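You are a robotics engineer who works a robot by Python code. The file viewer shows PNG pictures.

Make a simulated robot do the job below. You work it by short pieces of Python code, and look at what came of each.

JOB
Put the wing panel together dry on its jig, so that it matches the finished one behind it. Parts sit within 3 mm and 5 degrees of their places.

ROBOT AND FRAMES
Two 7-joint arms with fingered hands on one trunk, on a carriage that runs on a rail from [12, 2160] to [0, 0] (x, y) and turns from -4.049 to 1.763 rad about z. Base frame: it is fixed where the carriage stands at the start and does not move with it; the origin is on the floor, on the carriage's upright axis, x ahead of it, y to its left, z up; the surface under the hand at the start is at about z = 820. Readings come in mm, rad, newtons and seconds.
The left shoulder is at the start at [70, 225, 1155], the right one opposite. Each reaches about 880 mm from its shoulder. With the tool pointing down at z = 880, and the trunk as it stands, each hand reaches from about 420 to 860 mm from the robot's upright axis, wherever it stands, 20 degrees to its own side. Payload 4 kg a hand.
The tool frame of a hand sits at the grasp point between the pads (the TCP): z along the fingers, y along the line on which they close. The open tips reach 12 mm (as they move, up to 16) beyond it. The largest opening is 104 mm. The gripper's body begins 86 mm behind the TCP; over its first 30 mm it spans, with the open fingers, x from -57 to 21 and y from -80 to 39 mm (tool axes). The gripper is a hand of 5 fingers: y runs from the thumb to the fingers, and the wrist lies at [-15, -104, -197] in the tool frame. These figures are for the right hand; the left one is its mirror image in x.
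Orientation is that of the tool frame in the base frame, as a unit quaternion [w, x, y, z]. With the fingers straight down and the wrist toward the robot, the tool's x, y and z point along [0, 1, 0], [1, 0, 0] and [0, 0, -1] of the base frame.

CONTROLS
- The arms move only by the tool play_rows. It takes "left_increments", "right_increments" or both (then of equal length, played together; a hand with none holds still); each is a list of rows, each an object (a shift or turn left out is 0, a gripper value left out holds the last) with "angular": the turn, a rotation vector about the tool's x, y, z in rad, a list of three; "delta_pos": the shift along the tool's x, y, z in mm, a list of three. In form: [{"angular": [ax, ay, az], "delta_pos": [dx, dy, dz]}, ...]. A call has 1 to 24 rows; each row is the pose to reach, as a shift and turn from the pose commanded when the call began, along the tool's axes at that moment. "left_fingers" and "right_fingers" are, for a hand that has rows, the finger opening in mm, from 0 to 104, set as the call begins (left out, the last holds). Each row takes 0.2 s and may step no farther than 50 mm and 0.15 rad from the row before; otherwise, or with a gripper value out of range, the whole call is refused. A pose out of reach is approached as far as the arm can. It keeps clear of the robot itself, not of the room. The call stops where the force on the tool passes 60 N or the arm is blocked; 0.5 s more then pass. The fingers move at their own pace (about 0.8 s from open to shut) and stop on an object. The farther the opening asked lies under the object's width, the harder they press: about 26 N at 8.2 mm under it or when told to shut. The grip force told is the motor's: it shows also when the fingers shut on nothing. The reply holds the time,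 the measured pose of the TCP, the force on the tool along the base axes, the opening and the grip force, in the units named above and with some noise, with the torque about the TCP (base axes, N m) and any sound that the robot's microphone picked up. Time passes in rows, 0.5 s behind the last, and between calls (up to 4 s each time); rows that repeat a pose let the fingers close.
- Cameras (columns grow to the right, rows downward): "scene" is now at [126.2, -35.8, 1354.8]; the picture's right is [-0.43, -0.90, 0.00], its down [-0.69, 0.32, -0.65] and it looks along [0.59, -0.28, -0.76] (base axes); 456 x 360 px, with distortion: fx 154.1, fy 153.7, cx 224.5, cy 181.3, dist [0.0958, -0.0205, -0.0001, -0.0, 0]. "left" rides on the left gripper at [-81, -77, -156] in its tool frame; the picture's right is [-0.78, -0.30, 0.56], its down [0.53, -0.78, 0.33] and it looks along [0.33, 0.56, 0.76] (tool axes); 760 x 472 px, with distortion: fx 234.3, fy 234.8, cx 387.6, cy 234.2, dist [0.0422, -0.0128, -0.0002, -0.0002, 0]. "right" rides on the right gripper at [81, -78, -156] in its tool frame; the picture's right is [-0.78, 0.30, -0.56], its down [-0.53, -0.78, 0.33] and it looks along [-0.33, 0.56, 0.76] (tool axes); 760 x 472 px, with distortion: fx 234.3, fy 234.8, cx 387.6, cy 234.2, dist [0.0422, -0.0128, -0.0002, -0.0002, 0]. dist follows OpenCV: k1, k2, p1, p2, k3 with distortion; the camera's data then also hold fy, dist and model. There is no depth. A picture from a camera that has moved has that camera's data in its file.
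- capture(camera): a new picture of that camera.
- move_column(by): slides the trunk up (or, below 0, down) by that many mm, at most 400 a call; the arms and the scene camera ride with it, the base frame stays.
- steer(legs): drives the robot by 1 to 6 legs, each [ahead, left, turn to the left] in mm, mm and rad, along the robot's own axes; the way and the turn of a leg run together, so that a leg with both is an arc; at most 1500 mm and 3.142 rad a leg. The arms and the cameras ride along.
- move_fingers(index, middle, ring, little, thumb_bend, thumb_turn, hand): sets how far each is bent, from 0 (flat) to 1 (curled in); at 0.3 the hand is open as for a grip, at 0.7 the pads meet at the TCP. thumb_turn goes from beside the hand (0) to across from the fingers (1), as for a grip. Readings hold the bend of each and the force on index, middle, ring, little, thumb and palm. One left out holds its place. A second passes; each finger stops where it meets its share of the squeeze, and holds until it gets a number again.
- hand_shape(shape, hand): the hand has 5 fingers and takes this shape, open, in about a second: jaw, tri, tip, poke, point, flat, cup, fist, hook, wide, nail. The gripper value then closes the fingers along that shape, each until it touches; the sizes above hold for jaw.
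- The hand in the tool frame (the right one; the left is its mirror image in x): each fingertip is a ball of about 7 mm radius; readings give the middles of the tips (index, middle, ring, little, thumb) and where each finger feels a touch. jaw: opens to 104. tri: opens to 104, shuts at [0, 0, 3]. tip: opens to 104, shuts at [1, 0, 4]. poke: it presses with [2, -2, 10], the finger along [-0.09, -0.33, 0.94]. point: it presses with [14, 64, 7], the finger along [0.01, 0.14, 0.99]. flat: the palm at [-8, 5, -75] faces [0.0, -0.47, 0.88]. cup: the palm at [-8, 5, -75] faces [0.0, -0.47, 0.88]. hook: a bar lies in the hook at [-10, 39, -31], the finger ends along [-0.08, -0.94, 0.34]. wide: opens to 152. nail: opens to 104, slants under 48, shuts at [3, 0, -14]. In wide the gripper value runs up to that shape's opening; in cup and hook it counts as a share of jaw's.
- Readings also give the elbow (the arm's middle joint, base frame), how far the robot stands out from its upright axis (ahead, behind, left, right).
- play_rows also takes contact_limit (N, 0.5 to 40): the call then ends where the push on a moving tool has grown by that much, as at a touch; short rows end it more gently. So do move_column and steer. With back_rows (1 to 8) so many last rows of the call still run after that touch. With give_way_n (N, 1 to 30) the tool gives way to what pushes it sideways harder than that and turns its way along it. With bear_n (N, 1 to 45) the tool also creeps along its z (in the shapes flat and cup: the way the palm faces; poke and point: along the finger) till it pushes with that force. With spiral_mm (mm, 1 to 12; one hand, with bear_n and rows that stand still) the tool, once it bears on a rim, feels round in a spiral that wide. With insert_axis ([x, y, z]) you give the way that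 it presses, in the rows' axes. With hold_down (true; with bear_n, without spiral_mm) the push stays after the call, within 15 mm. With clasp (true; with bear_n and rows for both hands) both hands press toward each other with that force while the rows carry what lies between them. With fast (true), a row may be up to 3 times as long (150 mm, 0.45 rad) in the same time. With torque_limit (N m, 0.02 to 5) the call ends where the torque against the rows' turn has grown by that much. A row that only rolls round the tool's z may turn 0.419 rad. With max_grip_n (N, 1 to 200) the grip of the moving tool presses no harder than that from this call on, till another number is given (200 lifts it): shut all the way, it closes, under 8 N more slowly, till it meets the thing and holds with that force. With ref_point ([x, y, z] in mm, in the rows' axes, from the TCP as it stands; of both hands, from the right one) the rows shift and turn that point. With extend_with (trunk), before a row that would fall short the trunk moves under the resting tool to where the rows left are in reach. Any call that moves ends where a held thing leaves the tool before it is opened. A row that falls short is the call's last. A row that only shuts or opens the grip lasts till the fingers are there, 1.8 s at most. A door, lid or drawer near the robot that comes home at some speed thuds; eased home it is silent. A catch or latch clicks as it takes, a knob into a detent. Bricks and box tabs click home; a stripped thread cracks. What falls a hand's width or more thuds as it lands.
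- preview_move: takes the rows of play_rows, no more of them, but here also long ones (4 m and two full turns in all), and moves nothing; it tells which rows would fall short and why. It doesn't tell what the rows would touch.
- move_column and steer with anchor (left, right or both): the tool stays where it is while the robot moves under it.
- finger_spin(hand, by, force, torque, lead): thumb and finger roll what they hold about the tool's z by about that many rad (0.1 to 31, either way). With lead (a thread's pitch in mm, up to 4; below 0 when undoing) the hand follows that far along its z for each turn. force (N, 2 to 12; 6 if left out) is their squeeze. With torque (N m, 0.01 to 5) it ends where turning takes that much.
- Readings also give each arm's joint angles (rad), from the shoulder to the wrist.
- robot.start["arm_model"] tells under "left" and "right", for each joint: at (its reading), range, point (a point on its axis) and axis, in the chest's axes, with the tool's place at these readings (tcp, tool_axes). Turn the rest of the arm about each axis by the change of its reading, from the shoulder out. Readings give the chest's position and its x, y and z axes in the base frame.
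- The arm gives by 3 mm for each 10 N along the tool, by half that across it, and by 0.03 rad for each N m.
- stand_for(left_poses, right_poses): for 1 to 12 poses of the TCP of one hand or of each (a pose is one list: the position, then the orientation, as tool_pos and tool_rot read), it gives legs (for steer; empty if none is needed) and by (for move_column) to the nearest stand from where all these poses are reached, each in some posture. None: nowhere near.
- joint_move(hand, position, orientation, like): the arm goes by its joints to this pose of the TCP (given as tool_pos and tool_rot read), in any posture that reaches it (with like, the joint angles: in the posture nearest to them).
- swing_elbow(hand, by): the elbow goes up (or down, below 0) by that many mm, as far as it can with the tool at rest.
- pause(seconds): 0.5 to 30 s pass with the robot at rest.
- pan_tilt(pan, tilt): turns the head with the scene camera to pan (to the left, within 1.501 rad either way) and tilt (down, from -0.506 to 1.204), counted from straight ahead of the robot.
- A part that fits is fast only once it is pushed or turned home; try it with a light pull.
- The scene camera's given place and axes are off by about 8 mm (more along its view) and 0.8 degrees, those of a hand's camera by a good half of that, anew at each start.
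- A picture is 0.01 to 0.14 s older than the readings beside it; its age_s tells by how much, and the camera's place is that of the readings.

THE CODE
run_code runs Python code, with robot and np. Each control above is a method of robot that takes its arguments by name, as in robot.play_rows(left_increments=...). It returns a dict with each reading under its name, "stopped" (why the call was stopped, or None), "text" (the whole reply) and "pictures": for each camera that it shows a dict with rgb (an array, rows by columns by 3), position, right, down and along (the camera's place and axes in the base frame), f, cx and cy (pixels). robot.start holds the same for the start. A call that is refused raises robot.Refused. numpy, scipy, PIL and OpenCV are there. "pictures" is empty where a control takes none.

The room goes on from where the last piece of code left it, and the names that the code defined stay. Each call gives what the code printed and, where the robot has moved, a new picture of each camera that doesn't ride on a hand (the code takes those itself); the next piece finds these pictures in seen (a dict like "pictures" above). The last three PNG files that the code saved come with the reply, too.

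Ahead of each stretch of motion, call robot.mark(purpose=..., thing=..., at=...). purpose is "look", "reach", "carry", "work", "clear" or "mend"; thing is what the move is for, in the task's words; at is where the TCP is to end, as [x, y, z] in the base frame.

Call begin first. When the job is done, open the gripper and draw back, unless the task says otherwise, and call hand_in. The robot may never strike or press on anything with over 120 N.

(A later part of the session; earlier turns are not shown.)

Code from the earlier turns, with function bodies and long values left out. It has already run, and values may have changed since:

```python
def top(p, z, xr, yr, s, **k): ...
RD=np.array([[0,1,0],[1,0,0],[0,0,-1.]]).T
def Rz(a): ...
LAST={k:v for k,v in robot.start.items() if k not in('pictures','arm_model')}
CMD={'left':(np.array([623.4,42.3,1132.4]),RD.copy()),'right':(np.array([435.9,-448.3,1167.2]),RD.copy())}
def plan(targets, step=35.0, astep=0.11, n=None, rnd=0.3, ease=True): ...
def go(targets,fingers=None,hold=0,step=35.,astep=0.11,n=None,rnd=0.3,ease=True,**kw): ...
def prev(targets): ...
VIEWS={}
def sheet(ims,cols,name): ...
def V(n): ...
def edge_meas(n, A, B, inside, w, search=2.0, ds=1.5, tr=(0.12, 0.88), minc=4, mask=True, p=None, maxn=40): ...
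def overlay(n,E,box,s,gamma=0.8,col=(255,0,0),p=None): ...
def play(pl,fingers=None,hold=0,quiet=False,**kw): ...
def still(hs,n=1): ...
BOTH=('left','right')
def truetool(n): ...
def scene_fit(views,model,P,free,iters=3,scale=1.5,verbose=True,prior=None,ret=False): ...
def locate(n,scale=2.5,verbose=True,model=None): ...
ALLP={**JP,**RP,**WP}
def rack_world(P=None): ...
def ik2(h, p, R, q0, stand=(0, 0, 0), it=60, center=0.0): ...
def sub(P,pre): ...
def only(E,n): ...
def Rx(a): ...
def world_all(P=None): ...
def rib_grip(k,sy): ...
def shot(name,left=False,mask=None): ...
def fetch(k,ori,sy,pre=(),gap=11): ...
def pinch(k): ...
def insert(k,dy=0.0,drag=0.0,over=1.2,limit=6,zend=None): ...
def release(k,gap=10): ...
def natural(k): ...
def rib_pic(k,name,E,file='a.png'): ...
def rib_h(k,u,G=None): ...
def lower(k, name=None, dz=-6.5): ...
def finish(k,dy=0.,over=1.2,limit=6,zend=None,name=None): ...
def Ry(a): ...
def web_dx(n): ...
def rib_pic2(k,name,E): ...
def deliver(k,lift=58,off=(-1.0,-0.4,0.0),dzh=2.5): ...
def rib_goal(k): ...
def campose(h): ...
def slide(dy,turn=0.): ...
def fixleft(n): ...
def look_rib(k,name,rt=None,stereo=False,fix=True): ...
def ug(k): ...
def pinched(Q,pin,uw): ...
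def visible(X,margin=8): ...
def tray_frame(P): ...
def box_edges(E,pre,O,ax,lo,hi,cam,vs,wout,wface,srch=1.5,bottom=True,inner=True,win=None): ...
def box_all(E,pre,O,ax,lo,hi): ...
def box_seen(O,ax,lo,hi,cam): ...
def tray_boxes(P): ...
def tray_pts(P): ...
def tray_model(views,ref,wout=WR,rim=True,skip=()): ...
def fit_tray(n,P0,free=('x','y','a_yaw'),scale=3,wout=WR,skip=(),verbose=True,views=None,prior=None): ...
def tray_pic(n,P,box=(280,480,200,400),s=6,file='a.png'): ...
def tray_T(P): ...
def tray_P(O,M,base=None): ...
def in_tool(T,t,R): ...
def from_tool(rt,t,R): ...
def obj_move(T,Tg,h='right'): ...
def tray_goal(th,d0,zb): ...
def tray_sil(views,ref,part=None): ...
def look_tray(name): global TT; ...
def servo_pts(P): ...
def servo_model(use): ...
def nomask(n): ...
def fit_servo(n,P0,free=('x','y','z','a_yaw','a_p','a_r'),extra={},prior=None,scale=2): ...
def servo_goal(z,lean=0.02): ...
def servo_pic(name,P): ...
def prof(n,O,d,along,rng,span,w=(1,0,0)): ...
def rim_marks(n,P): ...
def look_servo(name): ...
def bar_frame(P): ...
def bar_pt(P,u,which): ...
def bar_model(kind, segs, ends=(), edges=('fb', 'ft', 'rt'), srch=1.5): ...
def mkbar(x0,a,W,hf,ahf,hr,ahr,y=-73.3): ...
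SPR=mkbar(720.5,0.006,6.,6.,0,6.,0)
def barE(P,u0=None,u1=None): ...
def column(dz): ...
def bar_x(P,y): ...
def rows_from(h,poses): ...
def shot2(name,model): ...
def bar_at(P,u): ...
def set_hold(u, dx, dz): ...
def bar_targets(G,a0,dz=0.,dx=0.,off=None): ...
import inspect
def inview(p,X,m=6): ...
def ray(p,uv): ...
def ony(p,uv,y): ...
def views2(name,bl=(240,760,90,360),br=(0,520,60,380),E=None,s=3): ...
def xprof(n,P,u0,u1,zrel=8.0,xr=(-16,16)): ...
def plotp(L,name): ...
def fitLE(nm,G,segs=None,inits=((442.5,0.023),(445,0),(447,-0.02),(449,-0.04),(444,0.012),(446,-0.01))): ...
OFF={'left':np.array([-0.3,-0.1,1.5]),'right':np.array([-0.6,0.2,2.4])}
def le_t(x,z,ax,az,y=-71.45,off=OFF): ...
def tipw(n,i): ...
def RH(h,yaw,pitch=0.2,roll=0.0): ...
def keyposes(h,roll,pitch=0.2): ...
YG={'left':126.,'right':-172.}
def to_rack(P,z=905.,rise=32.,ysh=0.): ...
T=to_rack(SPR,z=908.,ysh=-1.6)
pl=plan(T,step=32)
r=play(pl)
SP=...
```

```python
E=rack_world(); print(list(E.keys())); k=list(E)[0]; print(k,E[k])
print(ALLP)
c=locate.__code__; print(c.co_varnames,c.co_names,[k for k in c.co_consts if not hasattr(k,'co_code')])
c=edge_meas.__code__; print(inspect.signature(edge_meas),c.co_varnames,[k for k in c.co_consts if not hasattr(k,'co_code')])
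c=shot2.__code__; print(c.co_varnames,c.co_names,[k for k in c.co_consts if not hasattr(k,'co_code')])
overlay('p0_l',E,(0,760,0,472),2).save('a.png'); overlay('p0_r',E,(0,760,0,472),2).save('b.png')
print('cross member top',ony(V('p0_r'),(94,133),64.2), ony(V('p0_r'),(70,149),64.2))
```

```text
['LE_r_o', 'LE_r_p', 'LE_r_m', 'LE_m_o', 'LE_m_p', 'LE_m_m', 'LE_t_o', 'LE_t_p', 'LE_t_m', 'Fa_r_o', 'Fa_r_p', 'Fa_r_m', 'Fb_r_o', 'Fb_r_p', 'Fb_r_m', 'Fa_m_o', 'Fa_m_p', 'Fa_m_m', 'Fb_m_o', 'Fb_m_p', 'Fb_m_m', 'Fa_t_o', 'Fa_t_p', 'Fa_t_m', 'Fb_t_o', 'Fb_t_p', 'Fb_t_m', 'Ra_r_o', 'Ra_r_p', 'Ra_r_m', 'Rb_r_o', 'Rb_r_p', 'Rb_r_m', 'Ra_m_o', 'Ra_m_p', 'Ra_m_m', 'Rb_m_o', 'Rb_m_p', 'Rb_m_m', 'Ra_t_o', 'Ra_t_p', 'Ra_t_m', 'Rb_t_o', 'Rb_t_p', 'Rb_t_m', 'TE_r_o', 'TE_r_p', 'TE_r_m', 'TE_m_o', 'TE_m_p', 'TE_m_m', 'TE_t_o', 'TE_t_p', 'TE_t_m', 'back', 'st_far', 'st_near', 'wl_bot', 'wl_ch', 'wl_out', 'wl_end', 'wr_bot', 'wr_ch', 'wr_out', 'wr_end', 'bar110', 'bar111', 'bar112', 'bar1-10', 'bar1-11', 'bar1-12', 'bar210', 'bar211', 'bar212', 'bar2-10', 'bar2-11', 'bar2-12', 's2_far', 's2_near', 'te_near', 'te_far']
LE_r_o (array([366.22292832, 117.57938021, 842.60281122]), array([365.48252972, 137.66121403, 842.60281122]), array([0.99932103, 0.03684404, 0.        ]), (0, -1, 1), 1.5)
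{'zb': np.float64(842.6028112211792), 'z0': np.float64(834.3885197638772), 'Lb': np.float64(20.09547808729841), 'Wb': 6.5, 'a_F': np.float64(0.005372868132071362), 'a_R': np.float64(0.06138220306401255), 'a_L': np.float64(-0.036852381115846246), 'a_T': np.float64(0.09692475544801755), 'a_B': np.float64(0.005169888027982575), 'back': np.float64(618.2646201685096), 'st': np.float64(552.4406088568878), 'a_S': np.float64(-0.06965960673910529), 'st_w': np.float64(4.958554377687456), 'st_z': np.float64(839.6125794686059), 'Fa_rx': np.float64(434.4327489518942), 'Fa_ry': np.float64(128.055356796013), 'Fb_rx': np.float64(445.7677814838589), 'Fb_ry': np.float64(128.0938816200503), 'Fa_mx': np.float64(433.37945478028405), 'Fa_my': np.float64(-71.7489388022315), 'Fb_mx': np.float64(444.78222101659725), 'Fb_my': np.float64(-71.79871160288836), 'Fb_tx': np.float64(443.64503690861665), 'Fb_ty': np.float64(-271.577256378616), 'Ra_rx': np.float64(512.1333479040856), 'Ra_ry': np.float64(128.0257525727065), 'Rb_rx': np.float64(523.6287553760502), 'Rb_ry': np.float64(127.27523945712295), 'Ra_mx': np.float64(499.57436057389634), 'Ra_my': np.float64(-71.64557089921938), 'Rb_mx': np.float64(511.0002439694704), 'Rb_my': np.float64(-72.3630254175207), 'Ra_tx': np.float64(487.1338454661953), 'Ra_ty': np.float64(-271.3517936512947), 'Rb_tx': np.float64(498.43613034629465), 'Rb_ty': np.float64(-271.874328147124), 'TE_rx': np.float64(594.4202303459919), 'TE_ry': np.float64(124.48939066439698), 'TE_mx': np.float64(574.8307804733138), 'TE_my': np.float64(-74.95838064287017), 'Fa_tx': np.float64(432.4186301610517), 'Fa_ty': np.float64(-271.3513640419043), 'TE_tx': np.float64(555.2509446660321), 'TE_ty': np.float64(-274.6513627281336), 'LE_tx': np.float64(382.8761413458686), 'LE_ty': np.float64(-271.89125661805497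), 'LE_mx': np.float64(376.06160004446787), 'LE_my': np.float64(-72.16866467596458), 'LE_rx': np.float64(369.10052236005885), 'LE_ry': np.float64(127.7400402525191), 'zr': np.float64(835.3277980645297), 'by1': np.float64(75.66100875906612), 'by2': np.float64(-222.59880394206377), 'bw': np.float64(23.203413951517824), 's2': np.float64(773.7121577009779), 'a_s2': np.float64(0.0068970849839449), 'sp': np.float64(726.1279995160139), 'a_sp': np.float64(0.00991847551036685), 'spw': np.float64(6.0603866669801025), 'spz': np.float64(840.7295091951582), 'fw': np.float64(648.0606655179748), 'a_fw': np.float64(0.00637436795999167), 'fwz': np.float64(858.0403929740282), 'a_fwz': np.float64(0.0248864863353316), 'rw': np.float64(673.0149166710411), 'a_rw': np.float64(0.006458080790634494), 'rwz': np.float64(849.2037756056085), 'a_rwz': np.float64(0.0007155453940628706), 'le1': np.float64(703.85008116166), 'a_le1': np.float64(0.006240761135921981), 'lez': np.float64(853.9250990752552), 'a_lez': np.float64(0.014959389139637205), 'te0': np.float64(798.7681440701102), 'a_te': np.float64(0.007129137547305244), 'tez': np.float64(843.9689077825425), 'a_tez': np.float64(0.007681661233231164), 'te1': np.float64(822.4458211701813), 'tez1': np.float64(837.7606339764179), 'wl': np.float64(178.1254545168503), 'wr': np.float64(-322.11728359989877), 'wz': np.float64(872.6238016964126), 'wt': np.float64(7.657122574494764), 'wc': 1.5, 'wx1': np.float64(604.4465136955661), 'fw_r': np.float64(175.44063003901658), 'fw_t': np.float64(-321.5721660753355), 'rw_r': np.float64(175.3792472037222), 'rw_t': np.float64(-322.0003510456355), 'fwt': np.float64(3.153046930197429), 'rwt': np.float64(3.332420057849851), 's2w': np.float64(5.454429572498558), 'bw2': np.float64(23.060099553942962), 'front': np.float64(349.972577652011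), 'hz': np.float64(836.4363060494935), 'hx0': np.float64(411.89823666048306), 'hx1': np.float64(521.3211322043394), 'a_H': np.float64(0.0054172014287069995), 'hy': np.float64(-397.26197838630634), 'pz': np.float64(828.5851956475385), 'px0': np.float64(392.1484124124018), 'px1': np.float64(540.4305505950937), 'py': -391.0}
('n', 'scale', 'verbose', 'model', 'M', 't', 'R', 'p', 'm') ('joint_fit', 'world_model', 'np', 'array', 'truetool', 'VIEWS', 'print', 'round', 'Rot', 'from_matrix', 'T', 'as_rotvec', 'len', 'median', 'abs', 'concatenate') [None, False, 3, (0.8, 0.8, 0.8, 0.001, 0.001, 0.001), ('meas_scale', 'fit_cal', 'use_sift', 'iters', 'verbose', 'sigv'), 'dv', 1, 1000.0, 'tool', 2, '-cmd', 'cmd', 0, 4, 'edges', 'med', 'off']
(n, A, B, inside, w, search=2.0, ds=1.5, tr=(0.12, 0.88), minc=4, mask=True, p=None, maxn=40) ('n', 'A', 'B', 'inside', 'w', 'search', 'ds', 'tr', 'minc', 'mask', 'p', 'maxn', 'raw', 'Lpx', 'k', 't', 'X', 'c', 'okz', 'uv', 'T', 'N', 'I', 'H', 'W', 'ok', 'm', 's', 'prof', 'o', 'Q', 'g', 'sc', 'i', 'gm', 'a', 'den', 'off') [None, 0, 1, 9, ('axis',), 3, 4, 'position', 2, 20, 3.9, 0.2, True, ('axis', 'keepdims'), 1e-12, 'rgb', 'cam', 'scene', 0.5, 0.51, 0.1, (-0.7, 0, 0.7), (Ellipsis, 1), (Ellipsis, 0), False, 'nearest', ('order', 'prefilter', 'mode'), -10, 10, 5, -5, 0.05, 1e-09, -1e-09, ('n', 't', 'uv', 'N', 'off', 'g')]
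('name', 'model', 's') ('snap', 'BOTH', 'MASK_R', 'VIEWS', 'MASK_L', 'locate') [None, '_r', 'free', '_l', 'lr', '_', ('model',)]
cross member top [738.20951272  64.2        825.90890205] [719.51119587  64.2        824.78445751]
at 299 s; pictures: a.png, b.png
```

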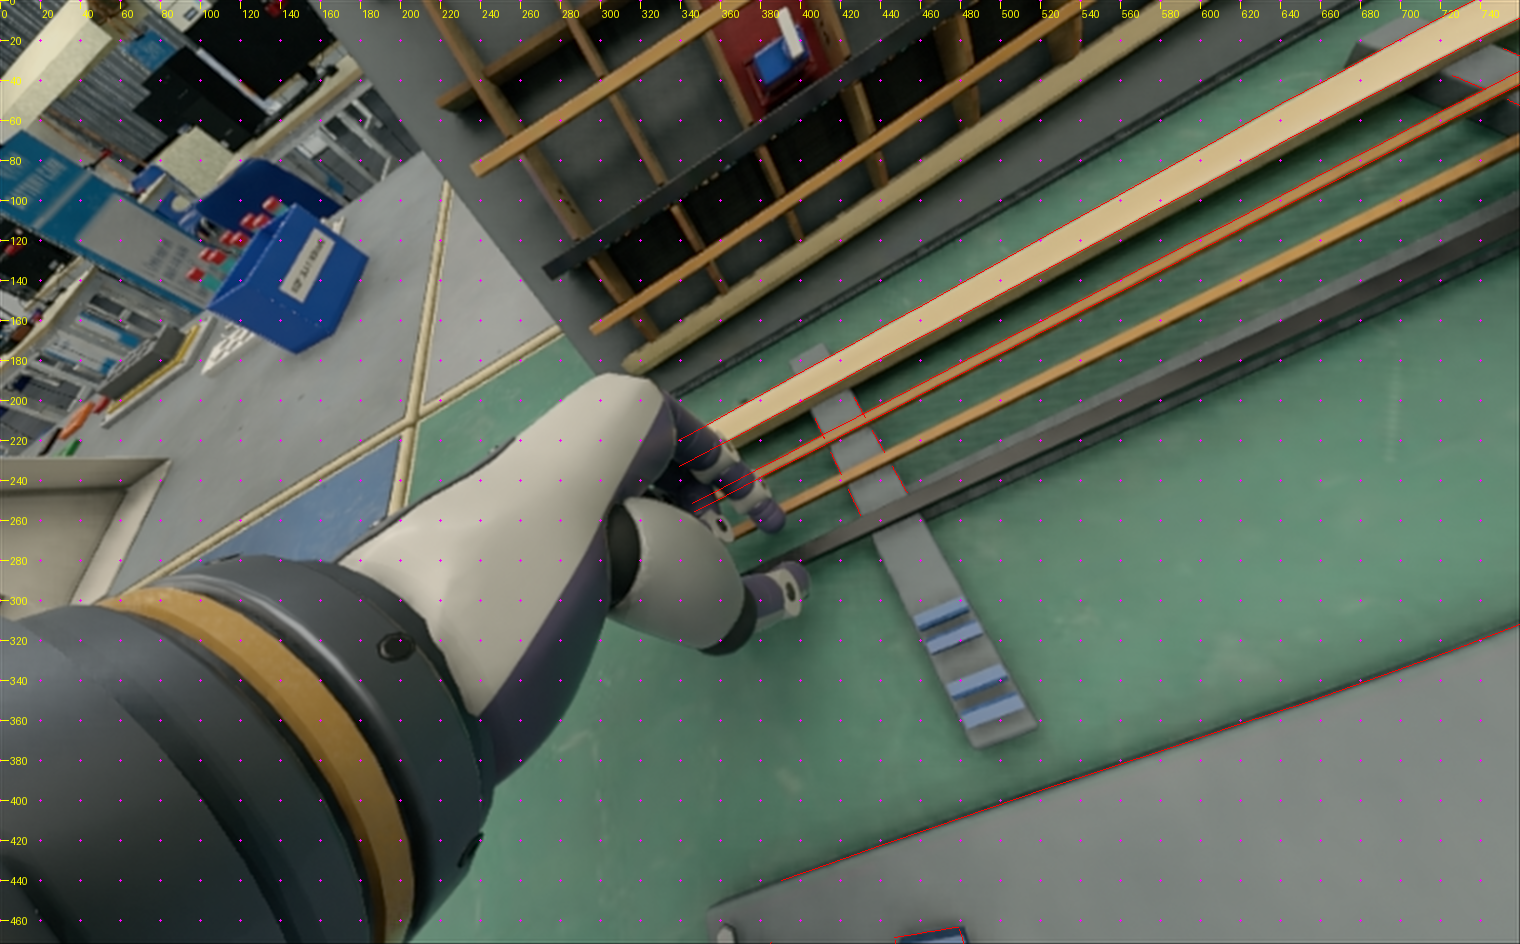

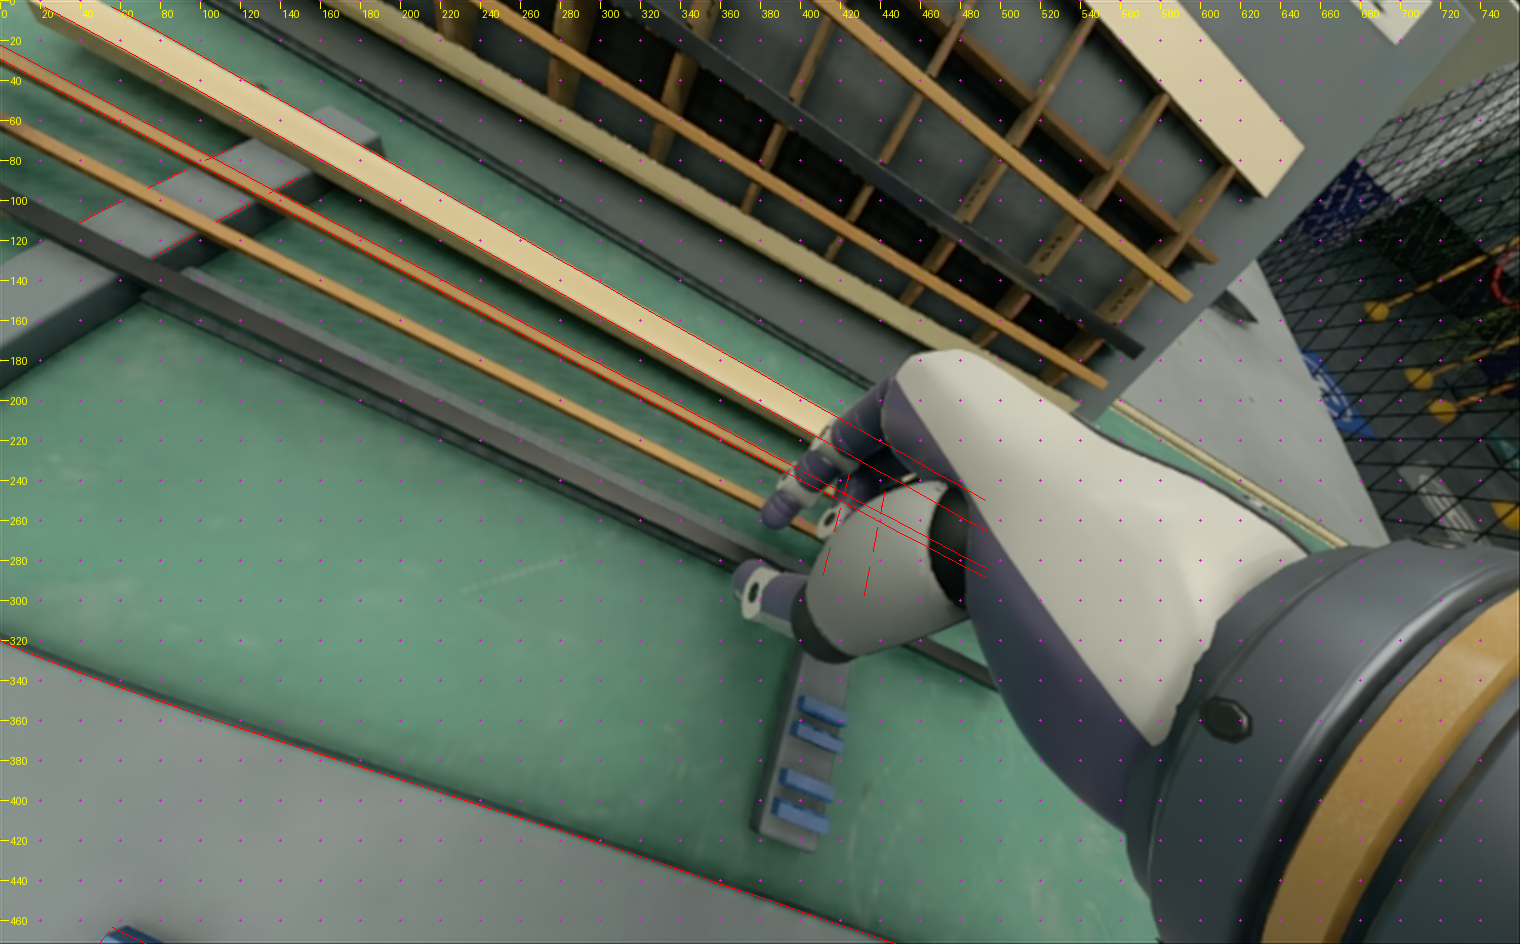

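```python
for n in ['e0_l','e1_l','e2_l','p0_l','e0_r','e1_r','e2_r','p0_r','e8_l','e9_l','e11_l','e13_l','e14_l','e8_r','e9_r','e13_r','e14_r']:
    v=VIEWS[n]; t,R=truetool(n)
    print(n,'true',np.round(t,1),'true-read',np.round(t-v['tool'][0],1),'true-cmd',np.round(t-v['cmd'][0],1),'dv',np.round(v['dv'][:3],1),np.round(np.array(v['dv'][3:])*1e3,1))
print(V('p0_l').keys()); print(VIEWS['p0_l']['spread'], type(VIEWS['p0_l']['read']))
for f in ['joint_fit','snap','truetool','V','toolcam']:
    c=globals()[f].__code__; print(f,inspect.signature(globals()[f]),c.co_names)
```

```text
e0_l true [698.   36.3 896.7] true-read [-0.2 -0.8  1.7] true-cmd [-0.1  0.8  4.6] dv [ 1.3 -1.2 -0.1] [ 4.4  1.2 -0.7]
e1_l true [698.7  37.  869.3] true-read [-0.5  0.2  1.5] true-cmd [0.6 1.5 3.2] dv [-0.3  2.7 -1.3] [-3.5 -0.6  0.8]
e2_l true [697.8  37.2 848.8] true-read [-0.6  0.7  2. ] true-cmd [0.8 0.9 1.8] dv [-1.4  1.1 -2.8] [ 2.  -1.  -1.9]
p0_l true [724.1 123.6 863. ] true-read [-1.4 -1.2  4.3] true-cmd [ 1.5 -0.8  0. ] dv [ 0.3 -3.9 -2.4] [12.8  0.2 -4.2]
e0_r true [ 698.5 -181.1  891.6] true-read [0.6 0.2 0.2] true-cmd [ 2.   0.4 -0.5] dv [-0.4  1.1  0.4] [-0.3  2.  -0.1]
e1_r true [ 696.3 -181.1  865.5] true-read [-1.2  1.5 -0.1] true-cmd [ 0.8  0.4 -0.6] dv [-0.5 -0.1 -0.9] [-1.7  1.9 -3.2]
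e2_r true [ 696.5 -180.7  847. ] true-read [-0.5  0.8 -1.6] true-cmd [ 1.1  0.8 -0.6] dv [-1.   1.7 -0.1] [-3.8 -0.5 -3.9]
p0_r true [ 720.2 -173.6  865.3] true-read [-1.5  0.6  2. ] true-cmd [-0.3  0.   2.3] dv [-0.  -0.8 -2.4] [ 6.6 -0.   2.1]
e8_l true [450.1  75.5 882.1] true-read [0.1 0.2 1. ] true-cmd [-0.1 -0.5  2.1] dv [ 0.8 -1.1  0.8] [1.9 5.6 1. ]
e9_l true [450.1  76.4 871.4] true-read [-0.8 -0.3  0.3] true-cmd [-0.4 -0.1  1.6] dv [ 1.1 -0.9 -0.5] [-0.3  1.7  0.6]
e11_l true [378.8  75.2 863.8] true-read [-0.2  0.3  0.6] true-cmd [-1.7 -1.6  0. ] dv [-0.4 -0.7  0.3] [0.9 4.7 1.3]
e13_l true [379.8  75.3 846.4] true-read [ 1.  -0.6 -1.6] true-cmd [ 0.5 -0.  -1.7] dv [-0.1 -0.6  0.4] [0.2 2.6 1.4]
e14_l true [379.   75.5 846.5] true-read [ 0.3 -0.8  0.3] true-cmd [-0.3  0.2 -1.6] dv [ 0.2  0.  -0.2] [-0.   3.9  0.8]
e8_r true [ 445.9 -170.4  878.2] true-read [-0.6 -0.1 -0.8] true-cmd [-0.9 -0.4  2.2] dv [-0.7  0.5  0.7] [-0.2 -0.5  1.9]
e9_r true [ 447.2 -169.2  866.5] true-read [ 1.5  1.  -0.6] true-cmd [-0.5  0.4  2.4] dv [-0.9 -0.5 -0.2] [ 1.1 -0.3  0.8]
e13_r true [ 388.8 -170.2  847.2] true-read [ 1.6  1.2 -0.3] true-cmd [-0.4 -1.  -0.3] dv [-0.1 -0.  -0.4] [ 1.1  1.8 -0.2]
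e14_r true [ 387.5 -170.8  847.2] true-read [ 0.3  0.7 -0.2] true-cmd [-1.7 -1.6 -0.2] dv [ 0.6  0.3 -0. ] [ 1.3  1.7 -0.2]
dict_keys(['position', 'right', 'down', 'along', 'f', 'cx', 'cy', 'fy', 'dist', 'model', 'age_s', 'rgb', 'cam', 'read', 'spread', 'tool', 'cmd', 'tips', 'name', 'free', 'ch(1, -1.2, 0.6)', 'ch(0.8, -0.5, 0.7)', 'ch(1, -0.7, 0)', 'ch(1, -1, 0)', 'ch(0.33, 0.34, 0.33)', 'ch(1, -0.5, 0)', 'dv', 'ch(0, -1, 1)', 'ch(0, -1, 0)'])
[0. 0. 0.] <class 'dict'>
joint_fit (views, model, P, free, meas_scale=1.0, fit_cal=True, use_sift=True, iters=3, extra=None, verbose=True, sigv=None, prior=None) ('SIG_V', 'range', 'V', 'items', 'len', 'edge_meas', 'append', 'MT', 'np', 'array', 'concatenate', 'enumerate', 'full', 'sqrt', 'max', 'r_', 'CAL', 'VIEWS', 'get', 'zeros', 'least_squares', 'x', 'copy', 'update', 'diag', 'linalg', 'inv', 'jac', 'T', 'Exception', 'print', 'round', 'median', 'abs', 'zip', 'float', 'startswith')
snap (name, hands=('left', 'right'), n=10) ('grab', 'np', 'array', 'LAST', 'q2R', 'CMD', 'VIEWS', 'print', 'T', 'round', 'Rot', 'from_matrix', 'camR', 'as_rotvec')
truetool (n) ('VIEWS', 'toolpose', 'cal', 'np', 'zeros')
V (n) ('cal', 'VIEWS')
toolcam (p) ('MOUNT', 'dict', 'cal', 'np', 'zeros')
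at 299 s; pictures: none, as the robot has not moved
```

```python
shot2('p1',rack_world)
for n in ['p0_l','p1_l','p0_r','p1_r']:
    v=VIEWS[n]; print(n,np.round(v['position'],1),v['age_s'],np.round(V(n)['position'],1))
print(np.abs(VIEWS['p0_l']['rgb'].astype(float)-VIEWS['p1_l']['rgb']).mean())
def resid(n,E,scale=1.0):
    out={}
    for k,e in E.items():
        m=edge_meas(n,e[0],e[1],e[2],e[3],search=e[4]*scale if len(e)>4 else 2.0)
        if m is not None and len(m['off'])>2: out[k]=(len(m['off']),np.round(np.median(m['off'][:len(m['off'])//3+1]),2),np.round(np.median(m['off'][-len(m['off'])//3:]),2))
    return out
for n in ['p1_l','p1_r']: print(n,resid(n,rack_world()))
```

```text
p1 left cam in tool [ -81.   -78.6 -157.4] cam-cmd [ -78.1  -76.4 -153.8] [0.6605 0.6759 2.5083]
p1 right cam in tool [  81.7  -78.4 -155.5] cam-cmd [  81.1  -76.1 -156.5] [ 0.6707 -0.6682 -2.5087]
p1_l dv [ 0.3 -3.9 -2.4] [12.7  0.2 -4.2] tool [724.15 123.58 863.03] -cmd [ 1.47 -0.82  0.03] [-0.002   0.0093 -0.0019] edges 14 med 0.35
p1_r dv [-0.1 -0.8 -2.4] [ 6.3 -0.2  2.1] tool [ 720.19 -173.56  865.29] -cmd [-0.3   0.04  2.29] [-0.0025  0.0074 -0.0006] edges 11 med 0.24
p0_l [ 645.9   79.  1029.2] 0.106 [ 643.7   74.7 1039.2]
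p1_l [ 645.9   79.  1029.2] 0.106 [ 643.7   74.7 1039.2]
p0_r [ 644.7 -124.7 1032.5] 0.078 [ 643.3 -127.5 1028.2]
p1_r [ 644.7 -124.7 1032.5] 0.078 [ 643.2 -127.5 1028.2]
1.2038087272736664
p1_l {'TE_r_o': (19, np.float64(0.34), np.float64(0.24)), 'back': (78, np.float64(-0.41), np.float64(-0.46)), 'bar110': (9, np.float64(-0.27), np.float64(-0.25)), 'bar111': (8, np.float64(-0.05), np.float64(-0.06)), 'bar112': (7, np.float64(-0.02), np.float64(0.04)), 'bar1-10': (9, np.float64(-0.14), np.float64(-0.03)), 'bar1-11': (8, np.float64(-0.14), np.float64(-0.03)), 'bar1-12': (7, np.float64(-0.02), np.float64(0.03)), 'bar212': (12, np.float64(-0.45), np.float64(0.74)), 'bar2-12': (3, np.float64(0.07), np.float64(-0.05)), 's2_far': (147, np.float64(0.3), np.float64(0.36)), 's2_near': (118, np.float64(0.29), np.float64(0.84)), 'te_near': (158, np.float64(-0.4), np.float64(-0.41)), 'te_far': (160, np.float64(-0.07), np.float64(0.16))}
p1_r {'back': (109, np.float64(-0.19), np.float64(0.28)), 'bar110': (16, np.float64(0.42), np.float64(0.31)), 'bar111': (13, np.float64(0.29), np.float64(0.2)), 'bar112': (11, np.float64(0.29), np.float64(0.02)), 'bar1-10': (15, np.float64(0.34), np.float64(0.26)), 'bar1-11': (12, np.float64(0.47), np.float64(0.44)), 'bar1-12': (9, np.float64(0.09), np.float64(0.27)), 's2_far': (125, np.float64(0.32), np.float64(-0.13)), 's2_near': (57, np.float64(0.98), np.float64(0.59)), 'te_near': (126, np.float64(-0.41), np.float64(0.02)), 'te_far': (131, np.float64(0.38), np.float64(-0.06))}
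at 299 s; pictures: none, as the robot has not moved
```

```python
import copy
def relocate(n,model):
    VIEWS['tmp_'+n[-1]]=dict(VIEWS[n]); t='tmp_'+n[-1]
    VIEWS[t]['dv']=np.array(VIEWS[n]['dv']).copy(); VIEWS[t]['name']=t
    locate(t,model=model); 
def sub_model(drop):
    return lambda P=None:{k:v for k,v in rack_world().items() if not any(k.startswith(d) for d in drop)}
for n in ['e2_l','e2_r','e1_l','e1_r']:
    print(n,np.round(truetool(n)[0],1)); relocate(n,rack_world)
for drop in (['s2_near'],['s2'],['te'],['back','TE_']):
    print(drop)
    for n in ['p1_l','p1_r']: relocate(n,sub_model(drop))
```

```text
e2_l [697.8  37.2 848.8]
tmp_l dv [-0.4  2.9 -2.4] [-4.3  1.   0.7] tool [697.44  36.92 847.82] -cmd [0.44 0.62 0.82] [-0.0034 -0.012   0.0027] edges 14 med 0.19
e2_r [ 696.5 -180.7  847. ]
tmp_r dv [-1.9  2.6 -0.2] [-7.6 -3.1 -4.7] tool [ 696.34 -180.4   846.65] -cmd [ 0.94  1.1  -0.95] [ 0.0005 -0.015  -0.0053] edges 14 med 0.25
e1_l [698.7  37.  869.3]
tmp_l dv [-0.1  2.9 -1.3] [-4.6  0.1  0.7] tool [698.63  36.89 869.23] -cmd [0.46 1.39 3.13] [-0.003  -0.0112  0.0016] edges 18 med 0.15
e1_r [ 696.3 -181.1  865.5]
tmp_r dv [-0.4 -0.3 -1.9] [-0.3  0.3 -1.4] tool [ 695.77 -181.29  866.54] -cmd [0.23 0.21 0.44] [-0.002  -0.006  -0.0045] edges 13 med 0.12
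['s2_near']
tmp_l dv [ 0.9 -2.5 -2.3] [ 8.4  2.  -2.3] tool [723.74 123.59 862.38] -cmd [ 1.06 -0.81 -0.62] [-0.003   0.0044 -0.0013] edges 13 med 0.12
tmp_r dv [-0.4  0.1 -2.2] [ 3.6 -0.3  0.5] tool [ 719.99 -173.5   864.68] -cmd [-0.5   0.1   1.68] [-0.0009  0.0046 -0.0009] edges 10 med 0.12
['s2']
tmp_l dv [ 0.7 -2.8 -2.2] [ 9.8  1.2 -2.3] tool [723.82 123.59 862.45] -cmd [ 1.14 -0.81 -0.55] [-0.0032  0.006  -0.0011] edges 12 med 0.18
tmp_r dv [-0.6  0.2 -2.1] [ 3.1 -0.5  0.6] tool [ 719.97 -173.42  864.61] -cmd [-0.52  0.18  1.61] [-0.001   0.0041 -0.0007] edges 9 med 0.13
['te']
tmp_l dv [ 1.  -3.3 -3.1] [ 9.1  4.3 -3.9] tool [723.94 123.5  863.49] -cmd [ 1.26 -0.9   0.49] [-0.0002  0.0042 -0.0013] edges 12 med 0.57
tmp_r dv [-0.  -0.9 -3.1] [ 5.4 -2.8  3.8] tool [ 720.26 -173.84  866.21] -cmd [-0.24 -0.24  3.21] [-0.0052  0.0057  0.0001] edges 10 med 0.34
['back', 'TE_']
tmp_l dv [ 0.5 -1.2 -0.5] [ 0.7 -0.4 -3.3] tool [724.99 123.9  860.8 ] -cmd [ 2.31 -0.5  -2.2 ] [-0.0066 -0.0011 -0.0061] edges 12 med 0.25
tmp_r dv [-4.3 -2.4  2.3] [2.3 0.1 0.1] tool [ 723.47 -169.55  860.69] -cmd [ 2.97  4.05 -2.31] [-0.      0.0037 -0.0005] edges 10 med 0.21
at 299 s; pictures: none, as the robot has not moved
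```

```python
rack2=sub_model(['s2_near'])
for n in ['p1_l','p1_r']: locate(n,model=rack2)
segs={'p1_l':[(-60,20),(20,110),(165,180)],'p1_r':[(-70,20),(20,120)]}
scene_fit(['p1_l','p1_r'],bar_model('sp',segs,edges=('fb','rt'),srch=1.5),SP,['x','a_x'])
def upd_off(name):
    for h in BOTH: OFF[h]=truetool(name+'_'+h[0])[0]-CMD[h][0]
    return OFF
upd_off('p1')
def grip_t(P,ys,dzc=3.0):
    T={}
    for h in BOTH:
        b=bar_at(P,ys[h]-P['y']); tp=np.array([b[0],ys[h],b[2]+P['hf']/2+dzc]); T[h]=tp
    return T
YS={'left':124.2,'right':-173.6}
GT=grip_t(SP,YS); print(GT,OFF)
robot.mark(purpose='reach',thing='spar',at=list(np.round(GT['left'],1)))
r=go({h:[(GT[h]-OFF[h]-[0,0,0.5],RH(h,-SP['a_x']))] for h in BOTH},n=4,fingers={'left':12,'right':12},contact_limit=4)
shot2('p2',rack2)
segs={'p2_l':[(-40,20),(20,110),(165,180)],'p2_r':[(-70,20),(20,100)]}
scene_fit(['p2_l','p2_r'],bar_model('sp',segs,edges=('fb','rt'),srch=1.5),SP,['x','a_x'])
GT=grip_t(SP,YS)
for h in BOTH: print(h,'err',np.round(truetool('p2_'+h[0])[0]-GT[h],1),r[h+'_fingertips'][0],r[h+'_fingertips'][4])
views2('p2',E=barE(SP),bl=(200,760,90,380),br=(0,560,60,380))
```

```text
p1_l dv [ 0.9 -2.5 -2.3] [ 8.4  2.  -2.3] tool [723.74 123.59 862.38] -cmd [ 1.06 -0.81 -0.62] [-0.003   0.0044 -0.0013] edges 13 med 0.12
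p1_r dv [-0.4  0.1 -2.2] [ 3.6 -0.3  0.5] tool [ 719.99 -173.5   864.68] -cmd [-0.5   0.1   1.68] [-0.0009  0.0046 -0.0009] edges 10 med 0.12
{'x': (721.13, 0.05), 'a_x': (0.0126, 0.0006)}
{'left': array([723.61412722, 124.2       , 841.33      ]), 'right': array([ 719.87372913, -173.6       ,  841.33      ])} {'left': array([ 1.05779793, -0.80976516, -0.6203175 ]), 'right': array([-0.504087  ,  0.10345612,  1.67871444])}
t 300.7 stopped: None
  left [725.4, 126.3, 838.0] cmd [722.6 125.  841.5] rot [-0.008 -0.003  0.   ] F [-0.7, -0.3, 0.1] T [-0.02, 0.02, 0.01] gap 10.6 grip 0.0 ff [0.0, 0.0, 0.0, 0.1, 0.0, 0.1]
  right [720.9, -175.8, 838.7] cmd [ 720.4 -173.7  839.2] rot [ 0.003  0.006 -0.002] F [0.5, -0.1, 0.3] T [-0.03, 0.0, 0.0] gap 12.2 grip 0.0 ff [0.0, 0.0, 0.0, 0.0, 0.1, 0.0]
p2 left cam in tool [ -81.9  -77.3 -155.9] cam-cmd [ -78.6  -75.  -153.2] [0.6652 0.6755 2.511 ]
p2 right cam in tool [  82.8  -77.9 -154.7] cam-cmd [  80.5  -76.3 -155.3] [ 0.6724 -0.6663 -2.5132]
p2_l dv [ 0.4 -0.  -2.1] [ 0.2 -0.1 -0.5] tool [724.44 124.83 839.7 ] -cmd [ 1.89 -0.18 -1.75] [-0.0063 -0.0019  0.0004] edges 11 med 0.12
p2_r dv [-0.2  0.1 -1.5] [ 1.6 -0.9  0.4] tool [ 720.03 -174.37  839.02] -cmd [-0.34 -0.67 -0.13] [-0.0005  0.0044 -0.0048] edges 10 med 0.15
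{'x': (720.43, 0.04), 'a_x': (0.0159, 0.0006)}
left err [ 0.9  0.6 -1.6] [-1.2, 13.1, 3.7] [-0.4, -13.9, 2.4]
right err [ 1.2 -0.8 -2.3] [1.3, 13.4, 4.1] [-0.4, -13.7, 2.6]
at 301 s; pictures: scene, a.png, b.png
```

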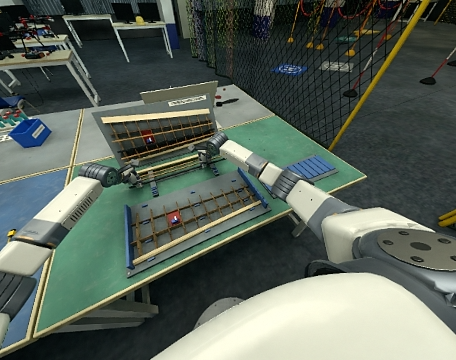

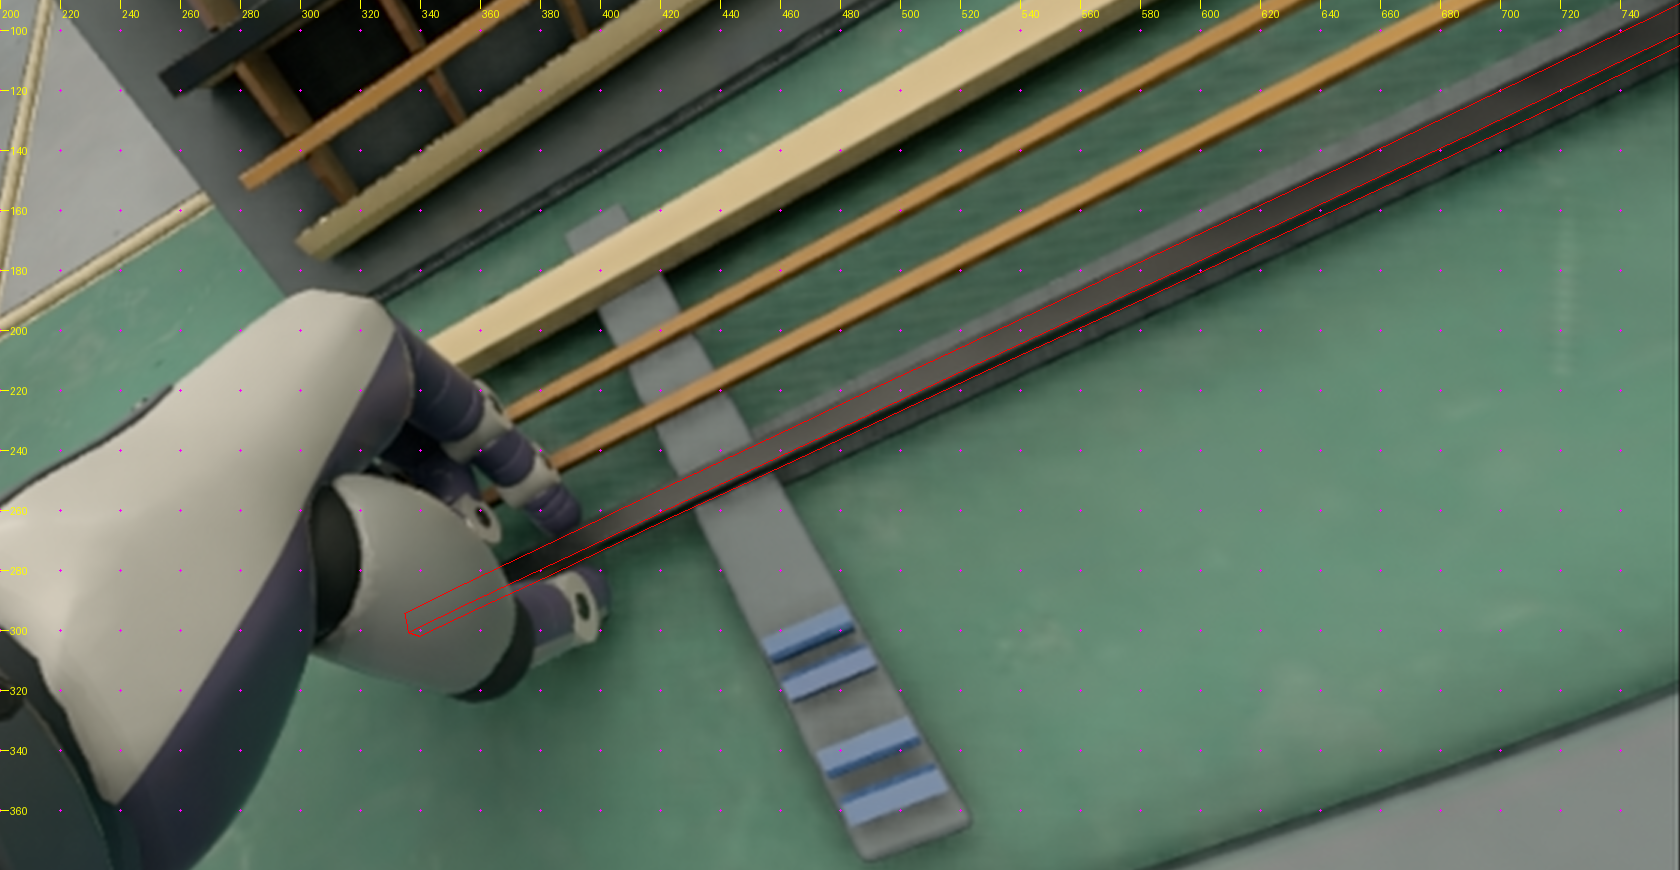

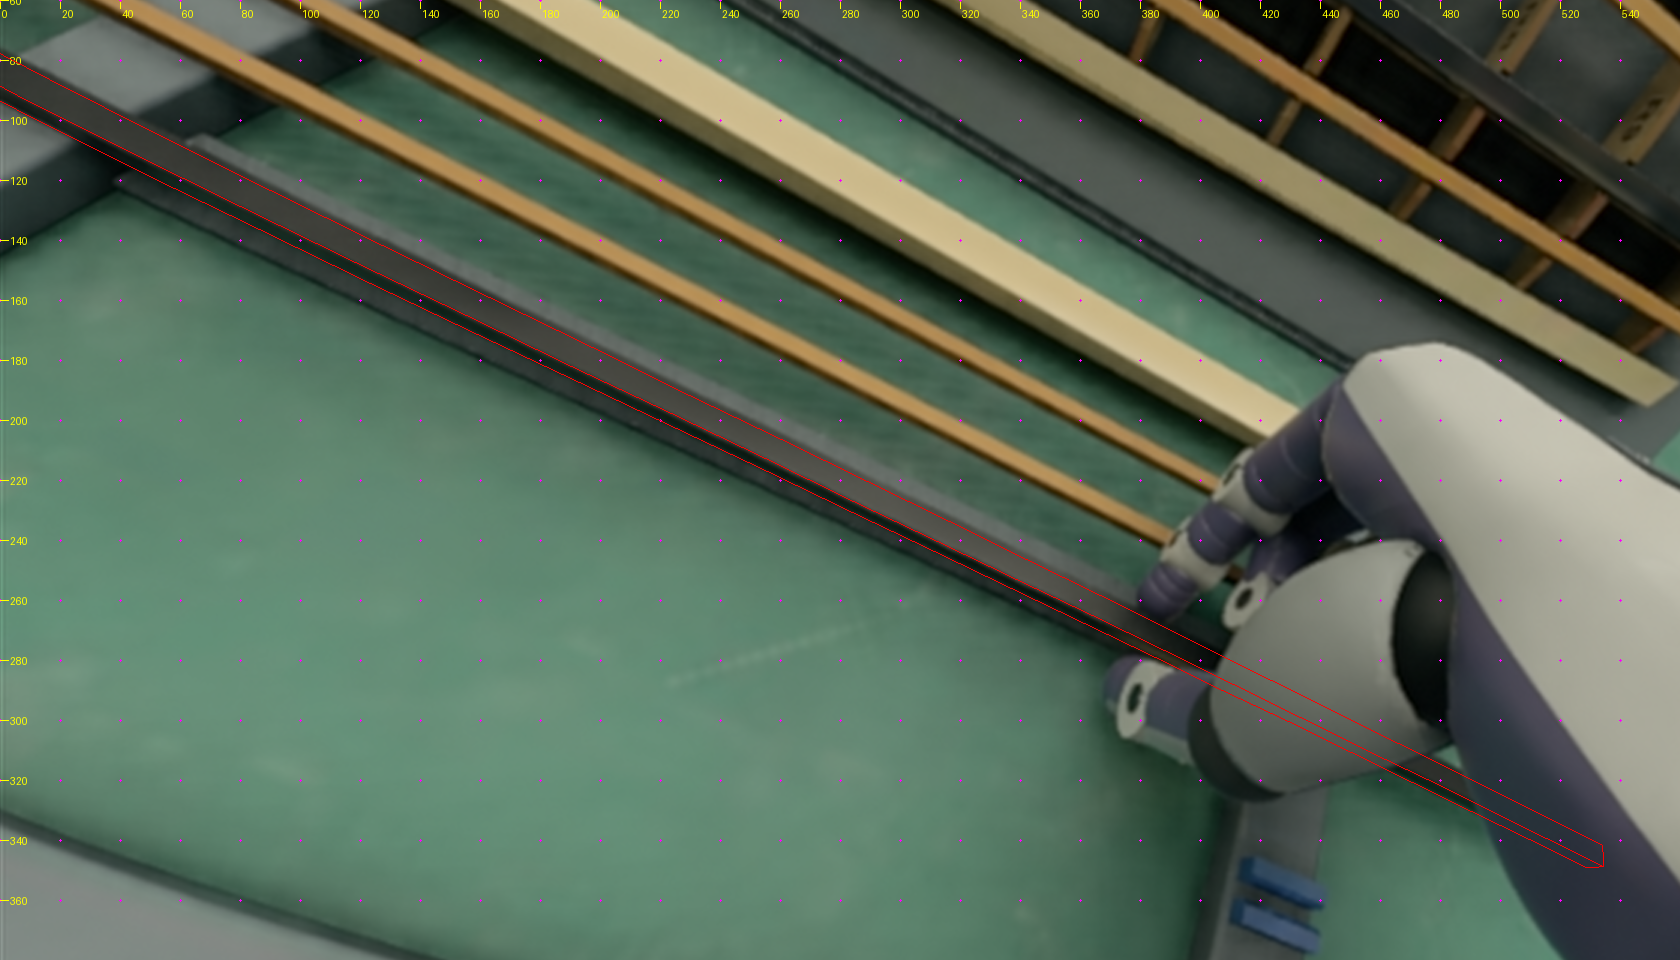

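```python
robot.mark(purpose='reach',thing='spar',at=list(np.round(GT['left'],1)))
r=go({'left':[(CMD['left'][0]+[-0.5,0,2.0],CMD['left'][1])],'right':[(CMD['right'][0]+[-0.5,0.3,2.7],CMD['right'][1])]},n=1)
shot2('p3',rack2)
for h in BOTH: print(h,'err',np.round(truetool('p3_'+h[0])[0]-GT[h],1))
```

```text
t 301.3 stopped: None
  left [724.6, 126.8, 840.6] cmd [722.1 125.  843.5] rot [-0.008 -0.002  0.001] F [0.0, 0.9, -0.4] T [0.03, -0.03, 0.04] gap 10.6 grip 0.0 ff [0.0, 0.1, 0.0, 0.0, 0.0, 0.0]
  right [720.5, -175.0, 840.6] cmd [ 719.9 -173.4  841.9] rot [-0.     0.003 -0.003] F [0.6, 0.9, -0.5] T [0.03, -0.01, 0.0] gap 13.1 grip 0.1 ff [0.0, 0.0, 0.1, 0.0, 0.0, 0.0]
p3 left cam in tool [ -81.4  -77.7 -155.6] cam-cmd [ -77.8  -75.6 -153.6] [0.6648 0.6775 2.5104]
p3 right cam in tool [  81.8  -77.9 -155.8] cam-cmd [  80.3  -76.6 -155.1] [ 0.6736 -0.6663 -2.5101]
p3_l dv [ 0.5  0.  -1.9] [1.  0.3 0.1] tool [723.51 125.53 841.88] -cmd [ 1.46  0.52 -1.57] [-0.0064 -0.003   0.0009] edges 11 med 0.12
p3_r dv [-0.5 -0.4 -1.2] [ 1.5 -1.2 -1.4] tool [ 719.95 -174.02  841.52] -cmd [ 0.07 -0.62 -0.33] [-0.0016  0.0033 -0.0041] edges 10 med 0.18
left err [-0.1  1.3  0.6]
right err [ 1.1 -0.4  0.2]
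at 301 s; pictures: scene
```

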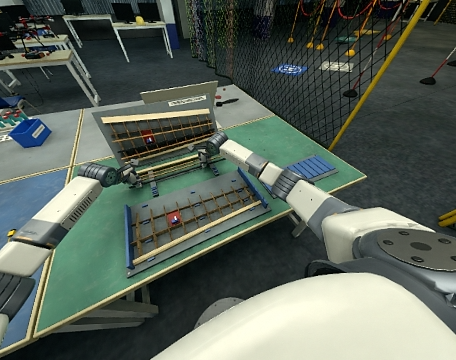

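```python
robot.mark(purpose='reach',thing='spar',at=list(np.round(GT['left'],1)))
r=play(still(BOTH,1),fingers={'left':0,'right':0},max_grip_n=7.8)
for h in BOTH: print(h,r[h+'_fingertips'][0],r[h+'_fingertips'][4],r.get(h+'_touch'))
shot2('p4',rack2)
ims=[]
for n in ['e9_l','e8_l','e1_l']:
    ims.append(top(V(n),840.8,(705,835),(150,200),7,grid=5,gamma=0.8))
sheet(ims,3,'a.png')
ims=[]
for n in ['e9_r','e8_r','e0_r']:
    ims.append(top(V(n),840.8,(705,835),(-345,-295),7,grid=5,gamma=0.8))
sheet(ims,3,'b.png')
```

```text
t 302.6 stopped: None
  left [724.8, 126.6, 840.3] cmd [722.1 125.  843.5] rot [-0.008 -0.002  0.001] F [-0.8, 0.5, 0.3] T [0.03, -0.07, 0.03] gap 3.6 grip 7.8 ff [7.2, 0.0, 0.0, 0.0, 7.2, 0.0]
  right [720.6, -175.1, 840.5] cmd [ 719.9 -173.4  841.9] rot [-0.     0.003 -0.003] F [-0.1, 0.4, 0.7] T [0.01, 0.02, -0.04] gap 7.1 grip 8.2 ff [6.7, 0.0, 0.1, 0.1, 6.8, 0.0]
  * left_mean force [-0.16, 0.09, 0.23]
  * left_touch [[-0.7, 3.8, 4.2], None, None, None, [-1.0, -3.9, 3.3]]
  * right_mean force [-0.01, -0.09, 0.14]
  * right_touch [[2.2, 3.7, 2.7], None, None, None, [-0.4, -4.3, 2.6]]
left [-1.4, 8.1, 3.7] [-0.1, -9.7, 3.2] [[-0.7, 3.8, 4.2], None, None, None, [-1.0, -3.9, 3.3]]
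right [1.5, 7.9, 4.4] [0.2, -10.6, 2.5] [[2.2, 3.7, 2.7], None, None, None, [-0.4, -4.3, 2.6]]
p4 left cam in tool [ -81.4  -77.7 -155.6] cam-cmd [ -78.   -75.4 -153.3] [0.6648 0.6767 2.5106]
p4 right cam in tool [  81.8  -77.9 -155.8] cam-cmd [  80.1  -76.5 -155. ] [ 0.6742 -0.6655 -2.5107]
p4_l dv [ 0.4 -0.  -2.1] [1.  0.4 0.2] tool [723.56 125.45 841.74] -cmd [ 1.5   0.44 -1.71] [-0.0063 -0.0024  0.0011] edges 11 med 0.12
p4_r dv [-0.5 -0.5 -1.4] [ 1.5 -1.  -1.3] tool [ 719.82 -174.08  841.61] -cmd [-0.06 -0.68 -0.24] [-0.0018  0.0039 -0.0047] edges 10 med 0.19
at 303 s; pictures: scene, a.png, b.png
```

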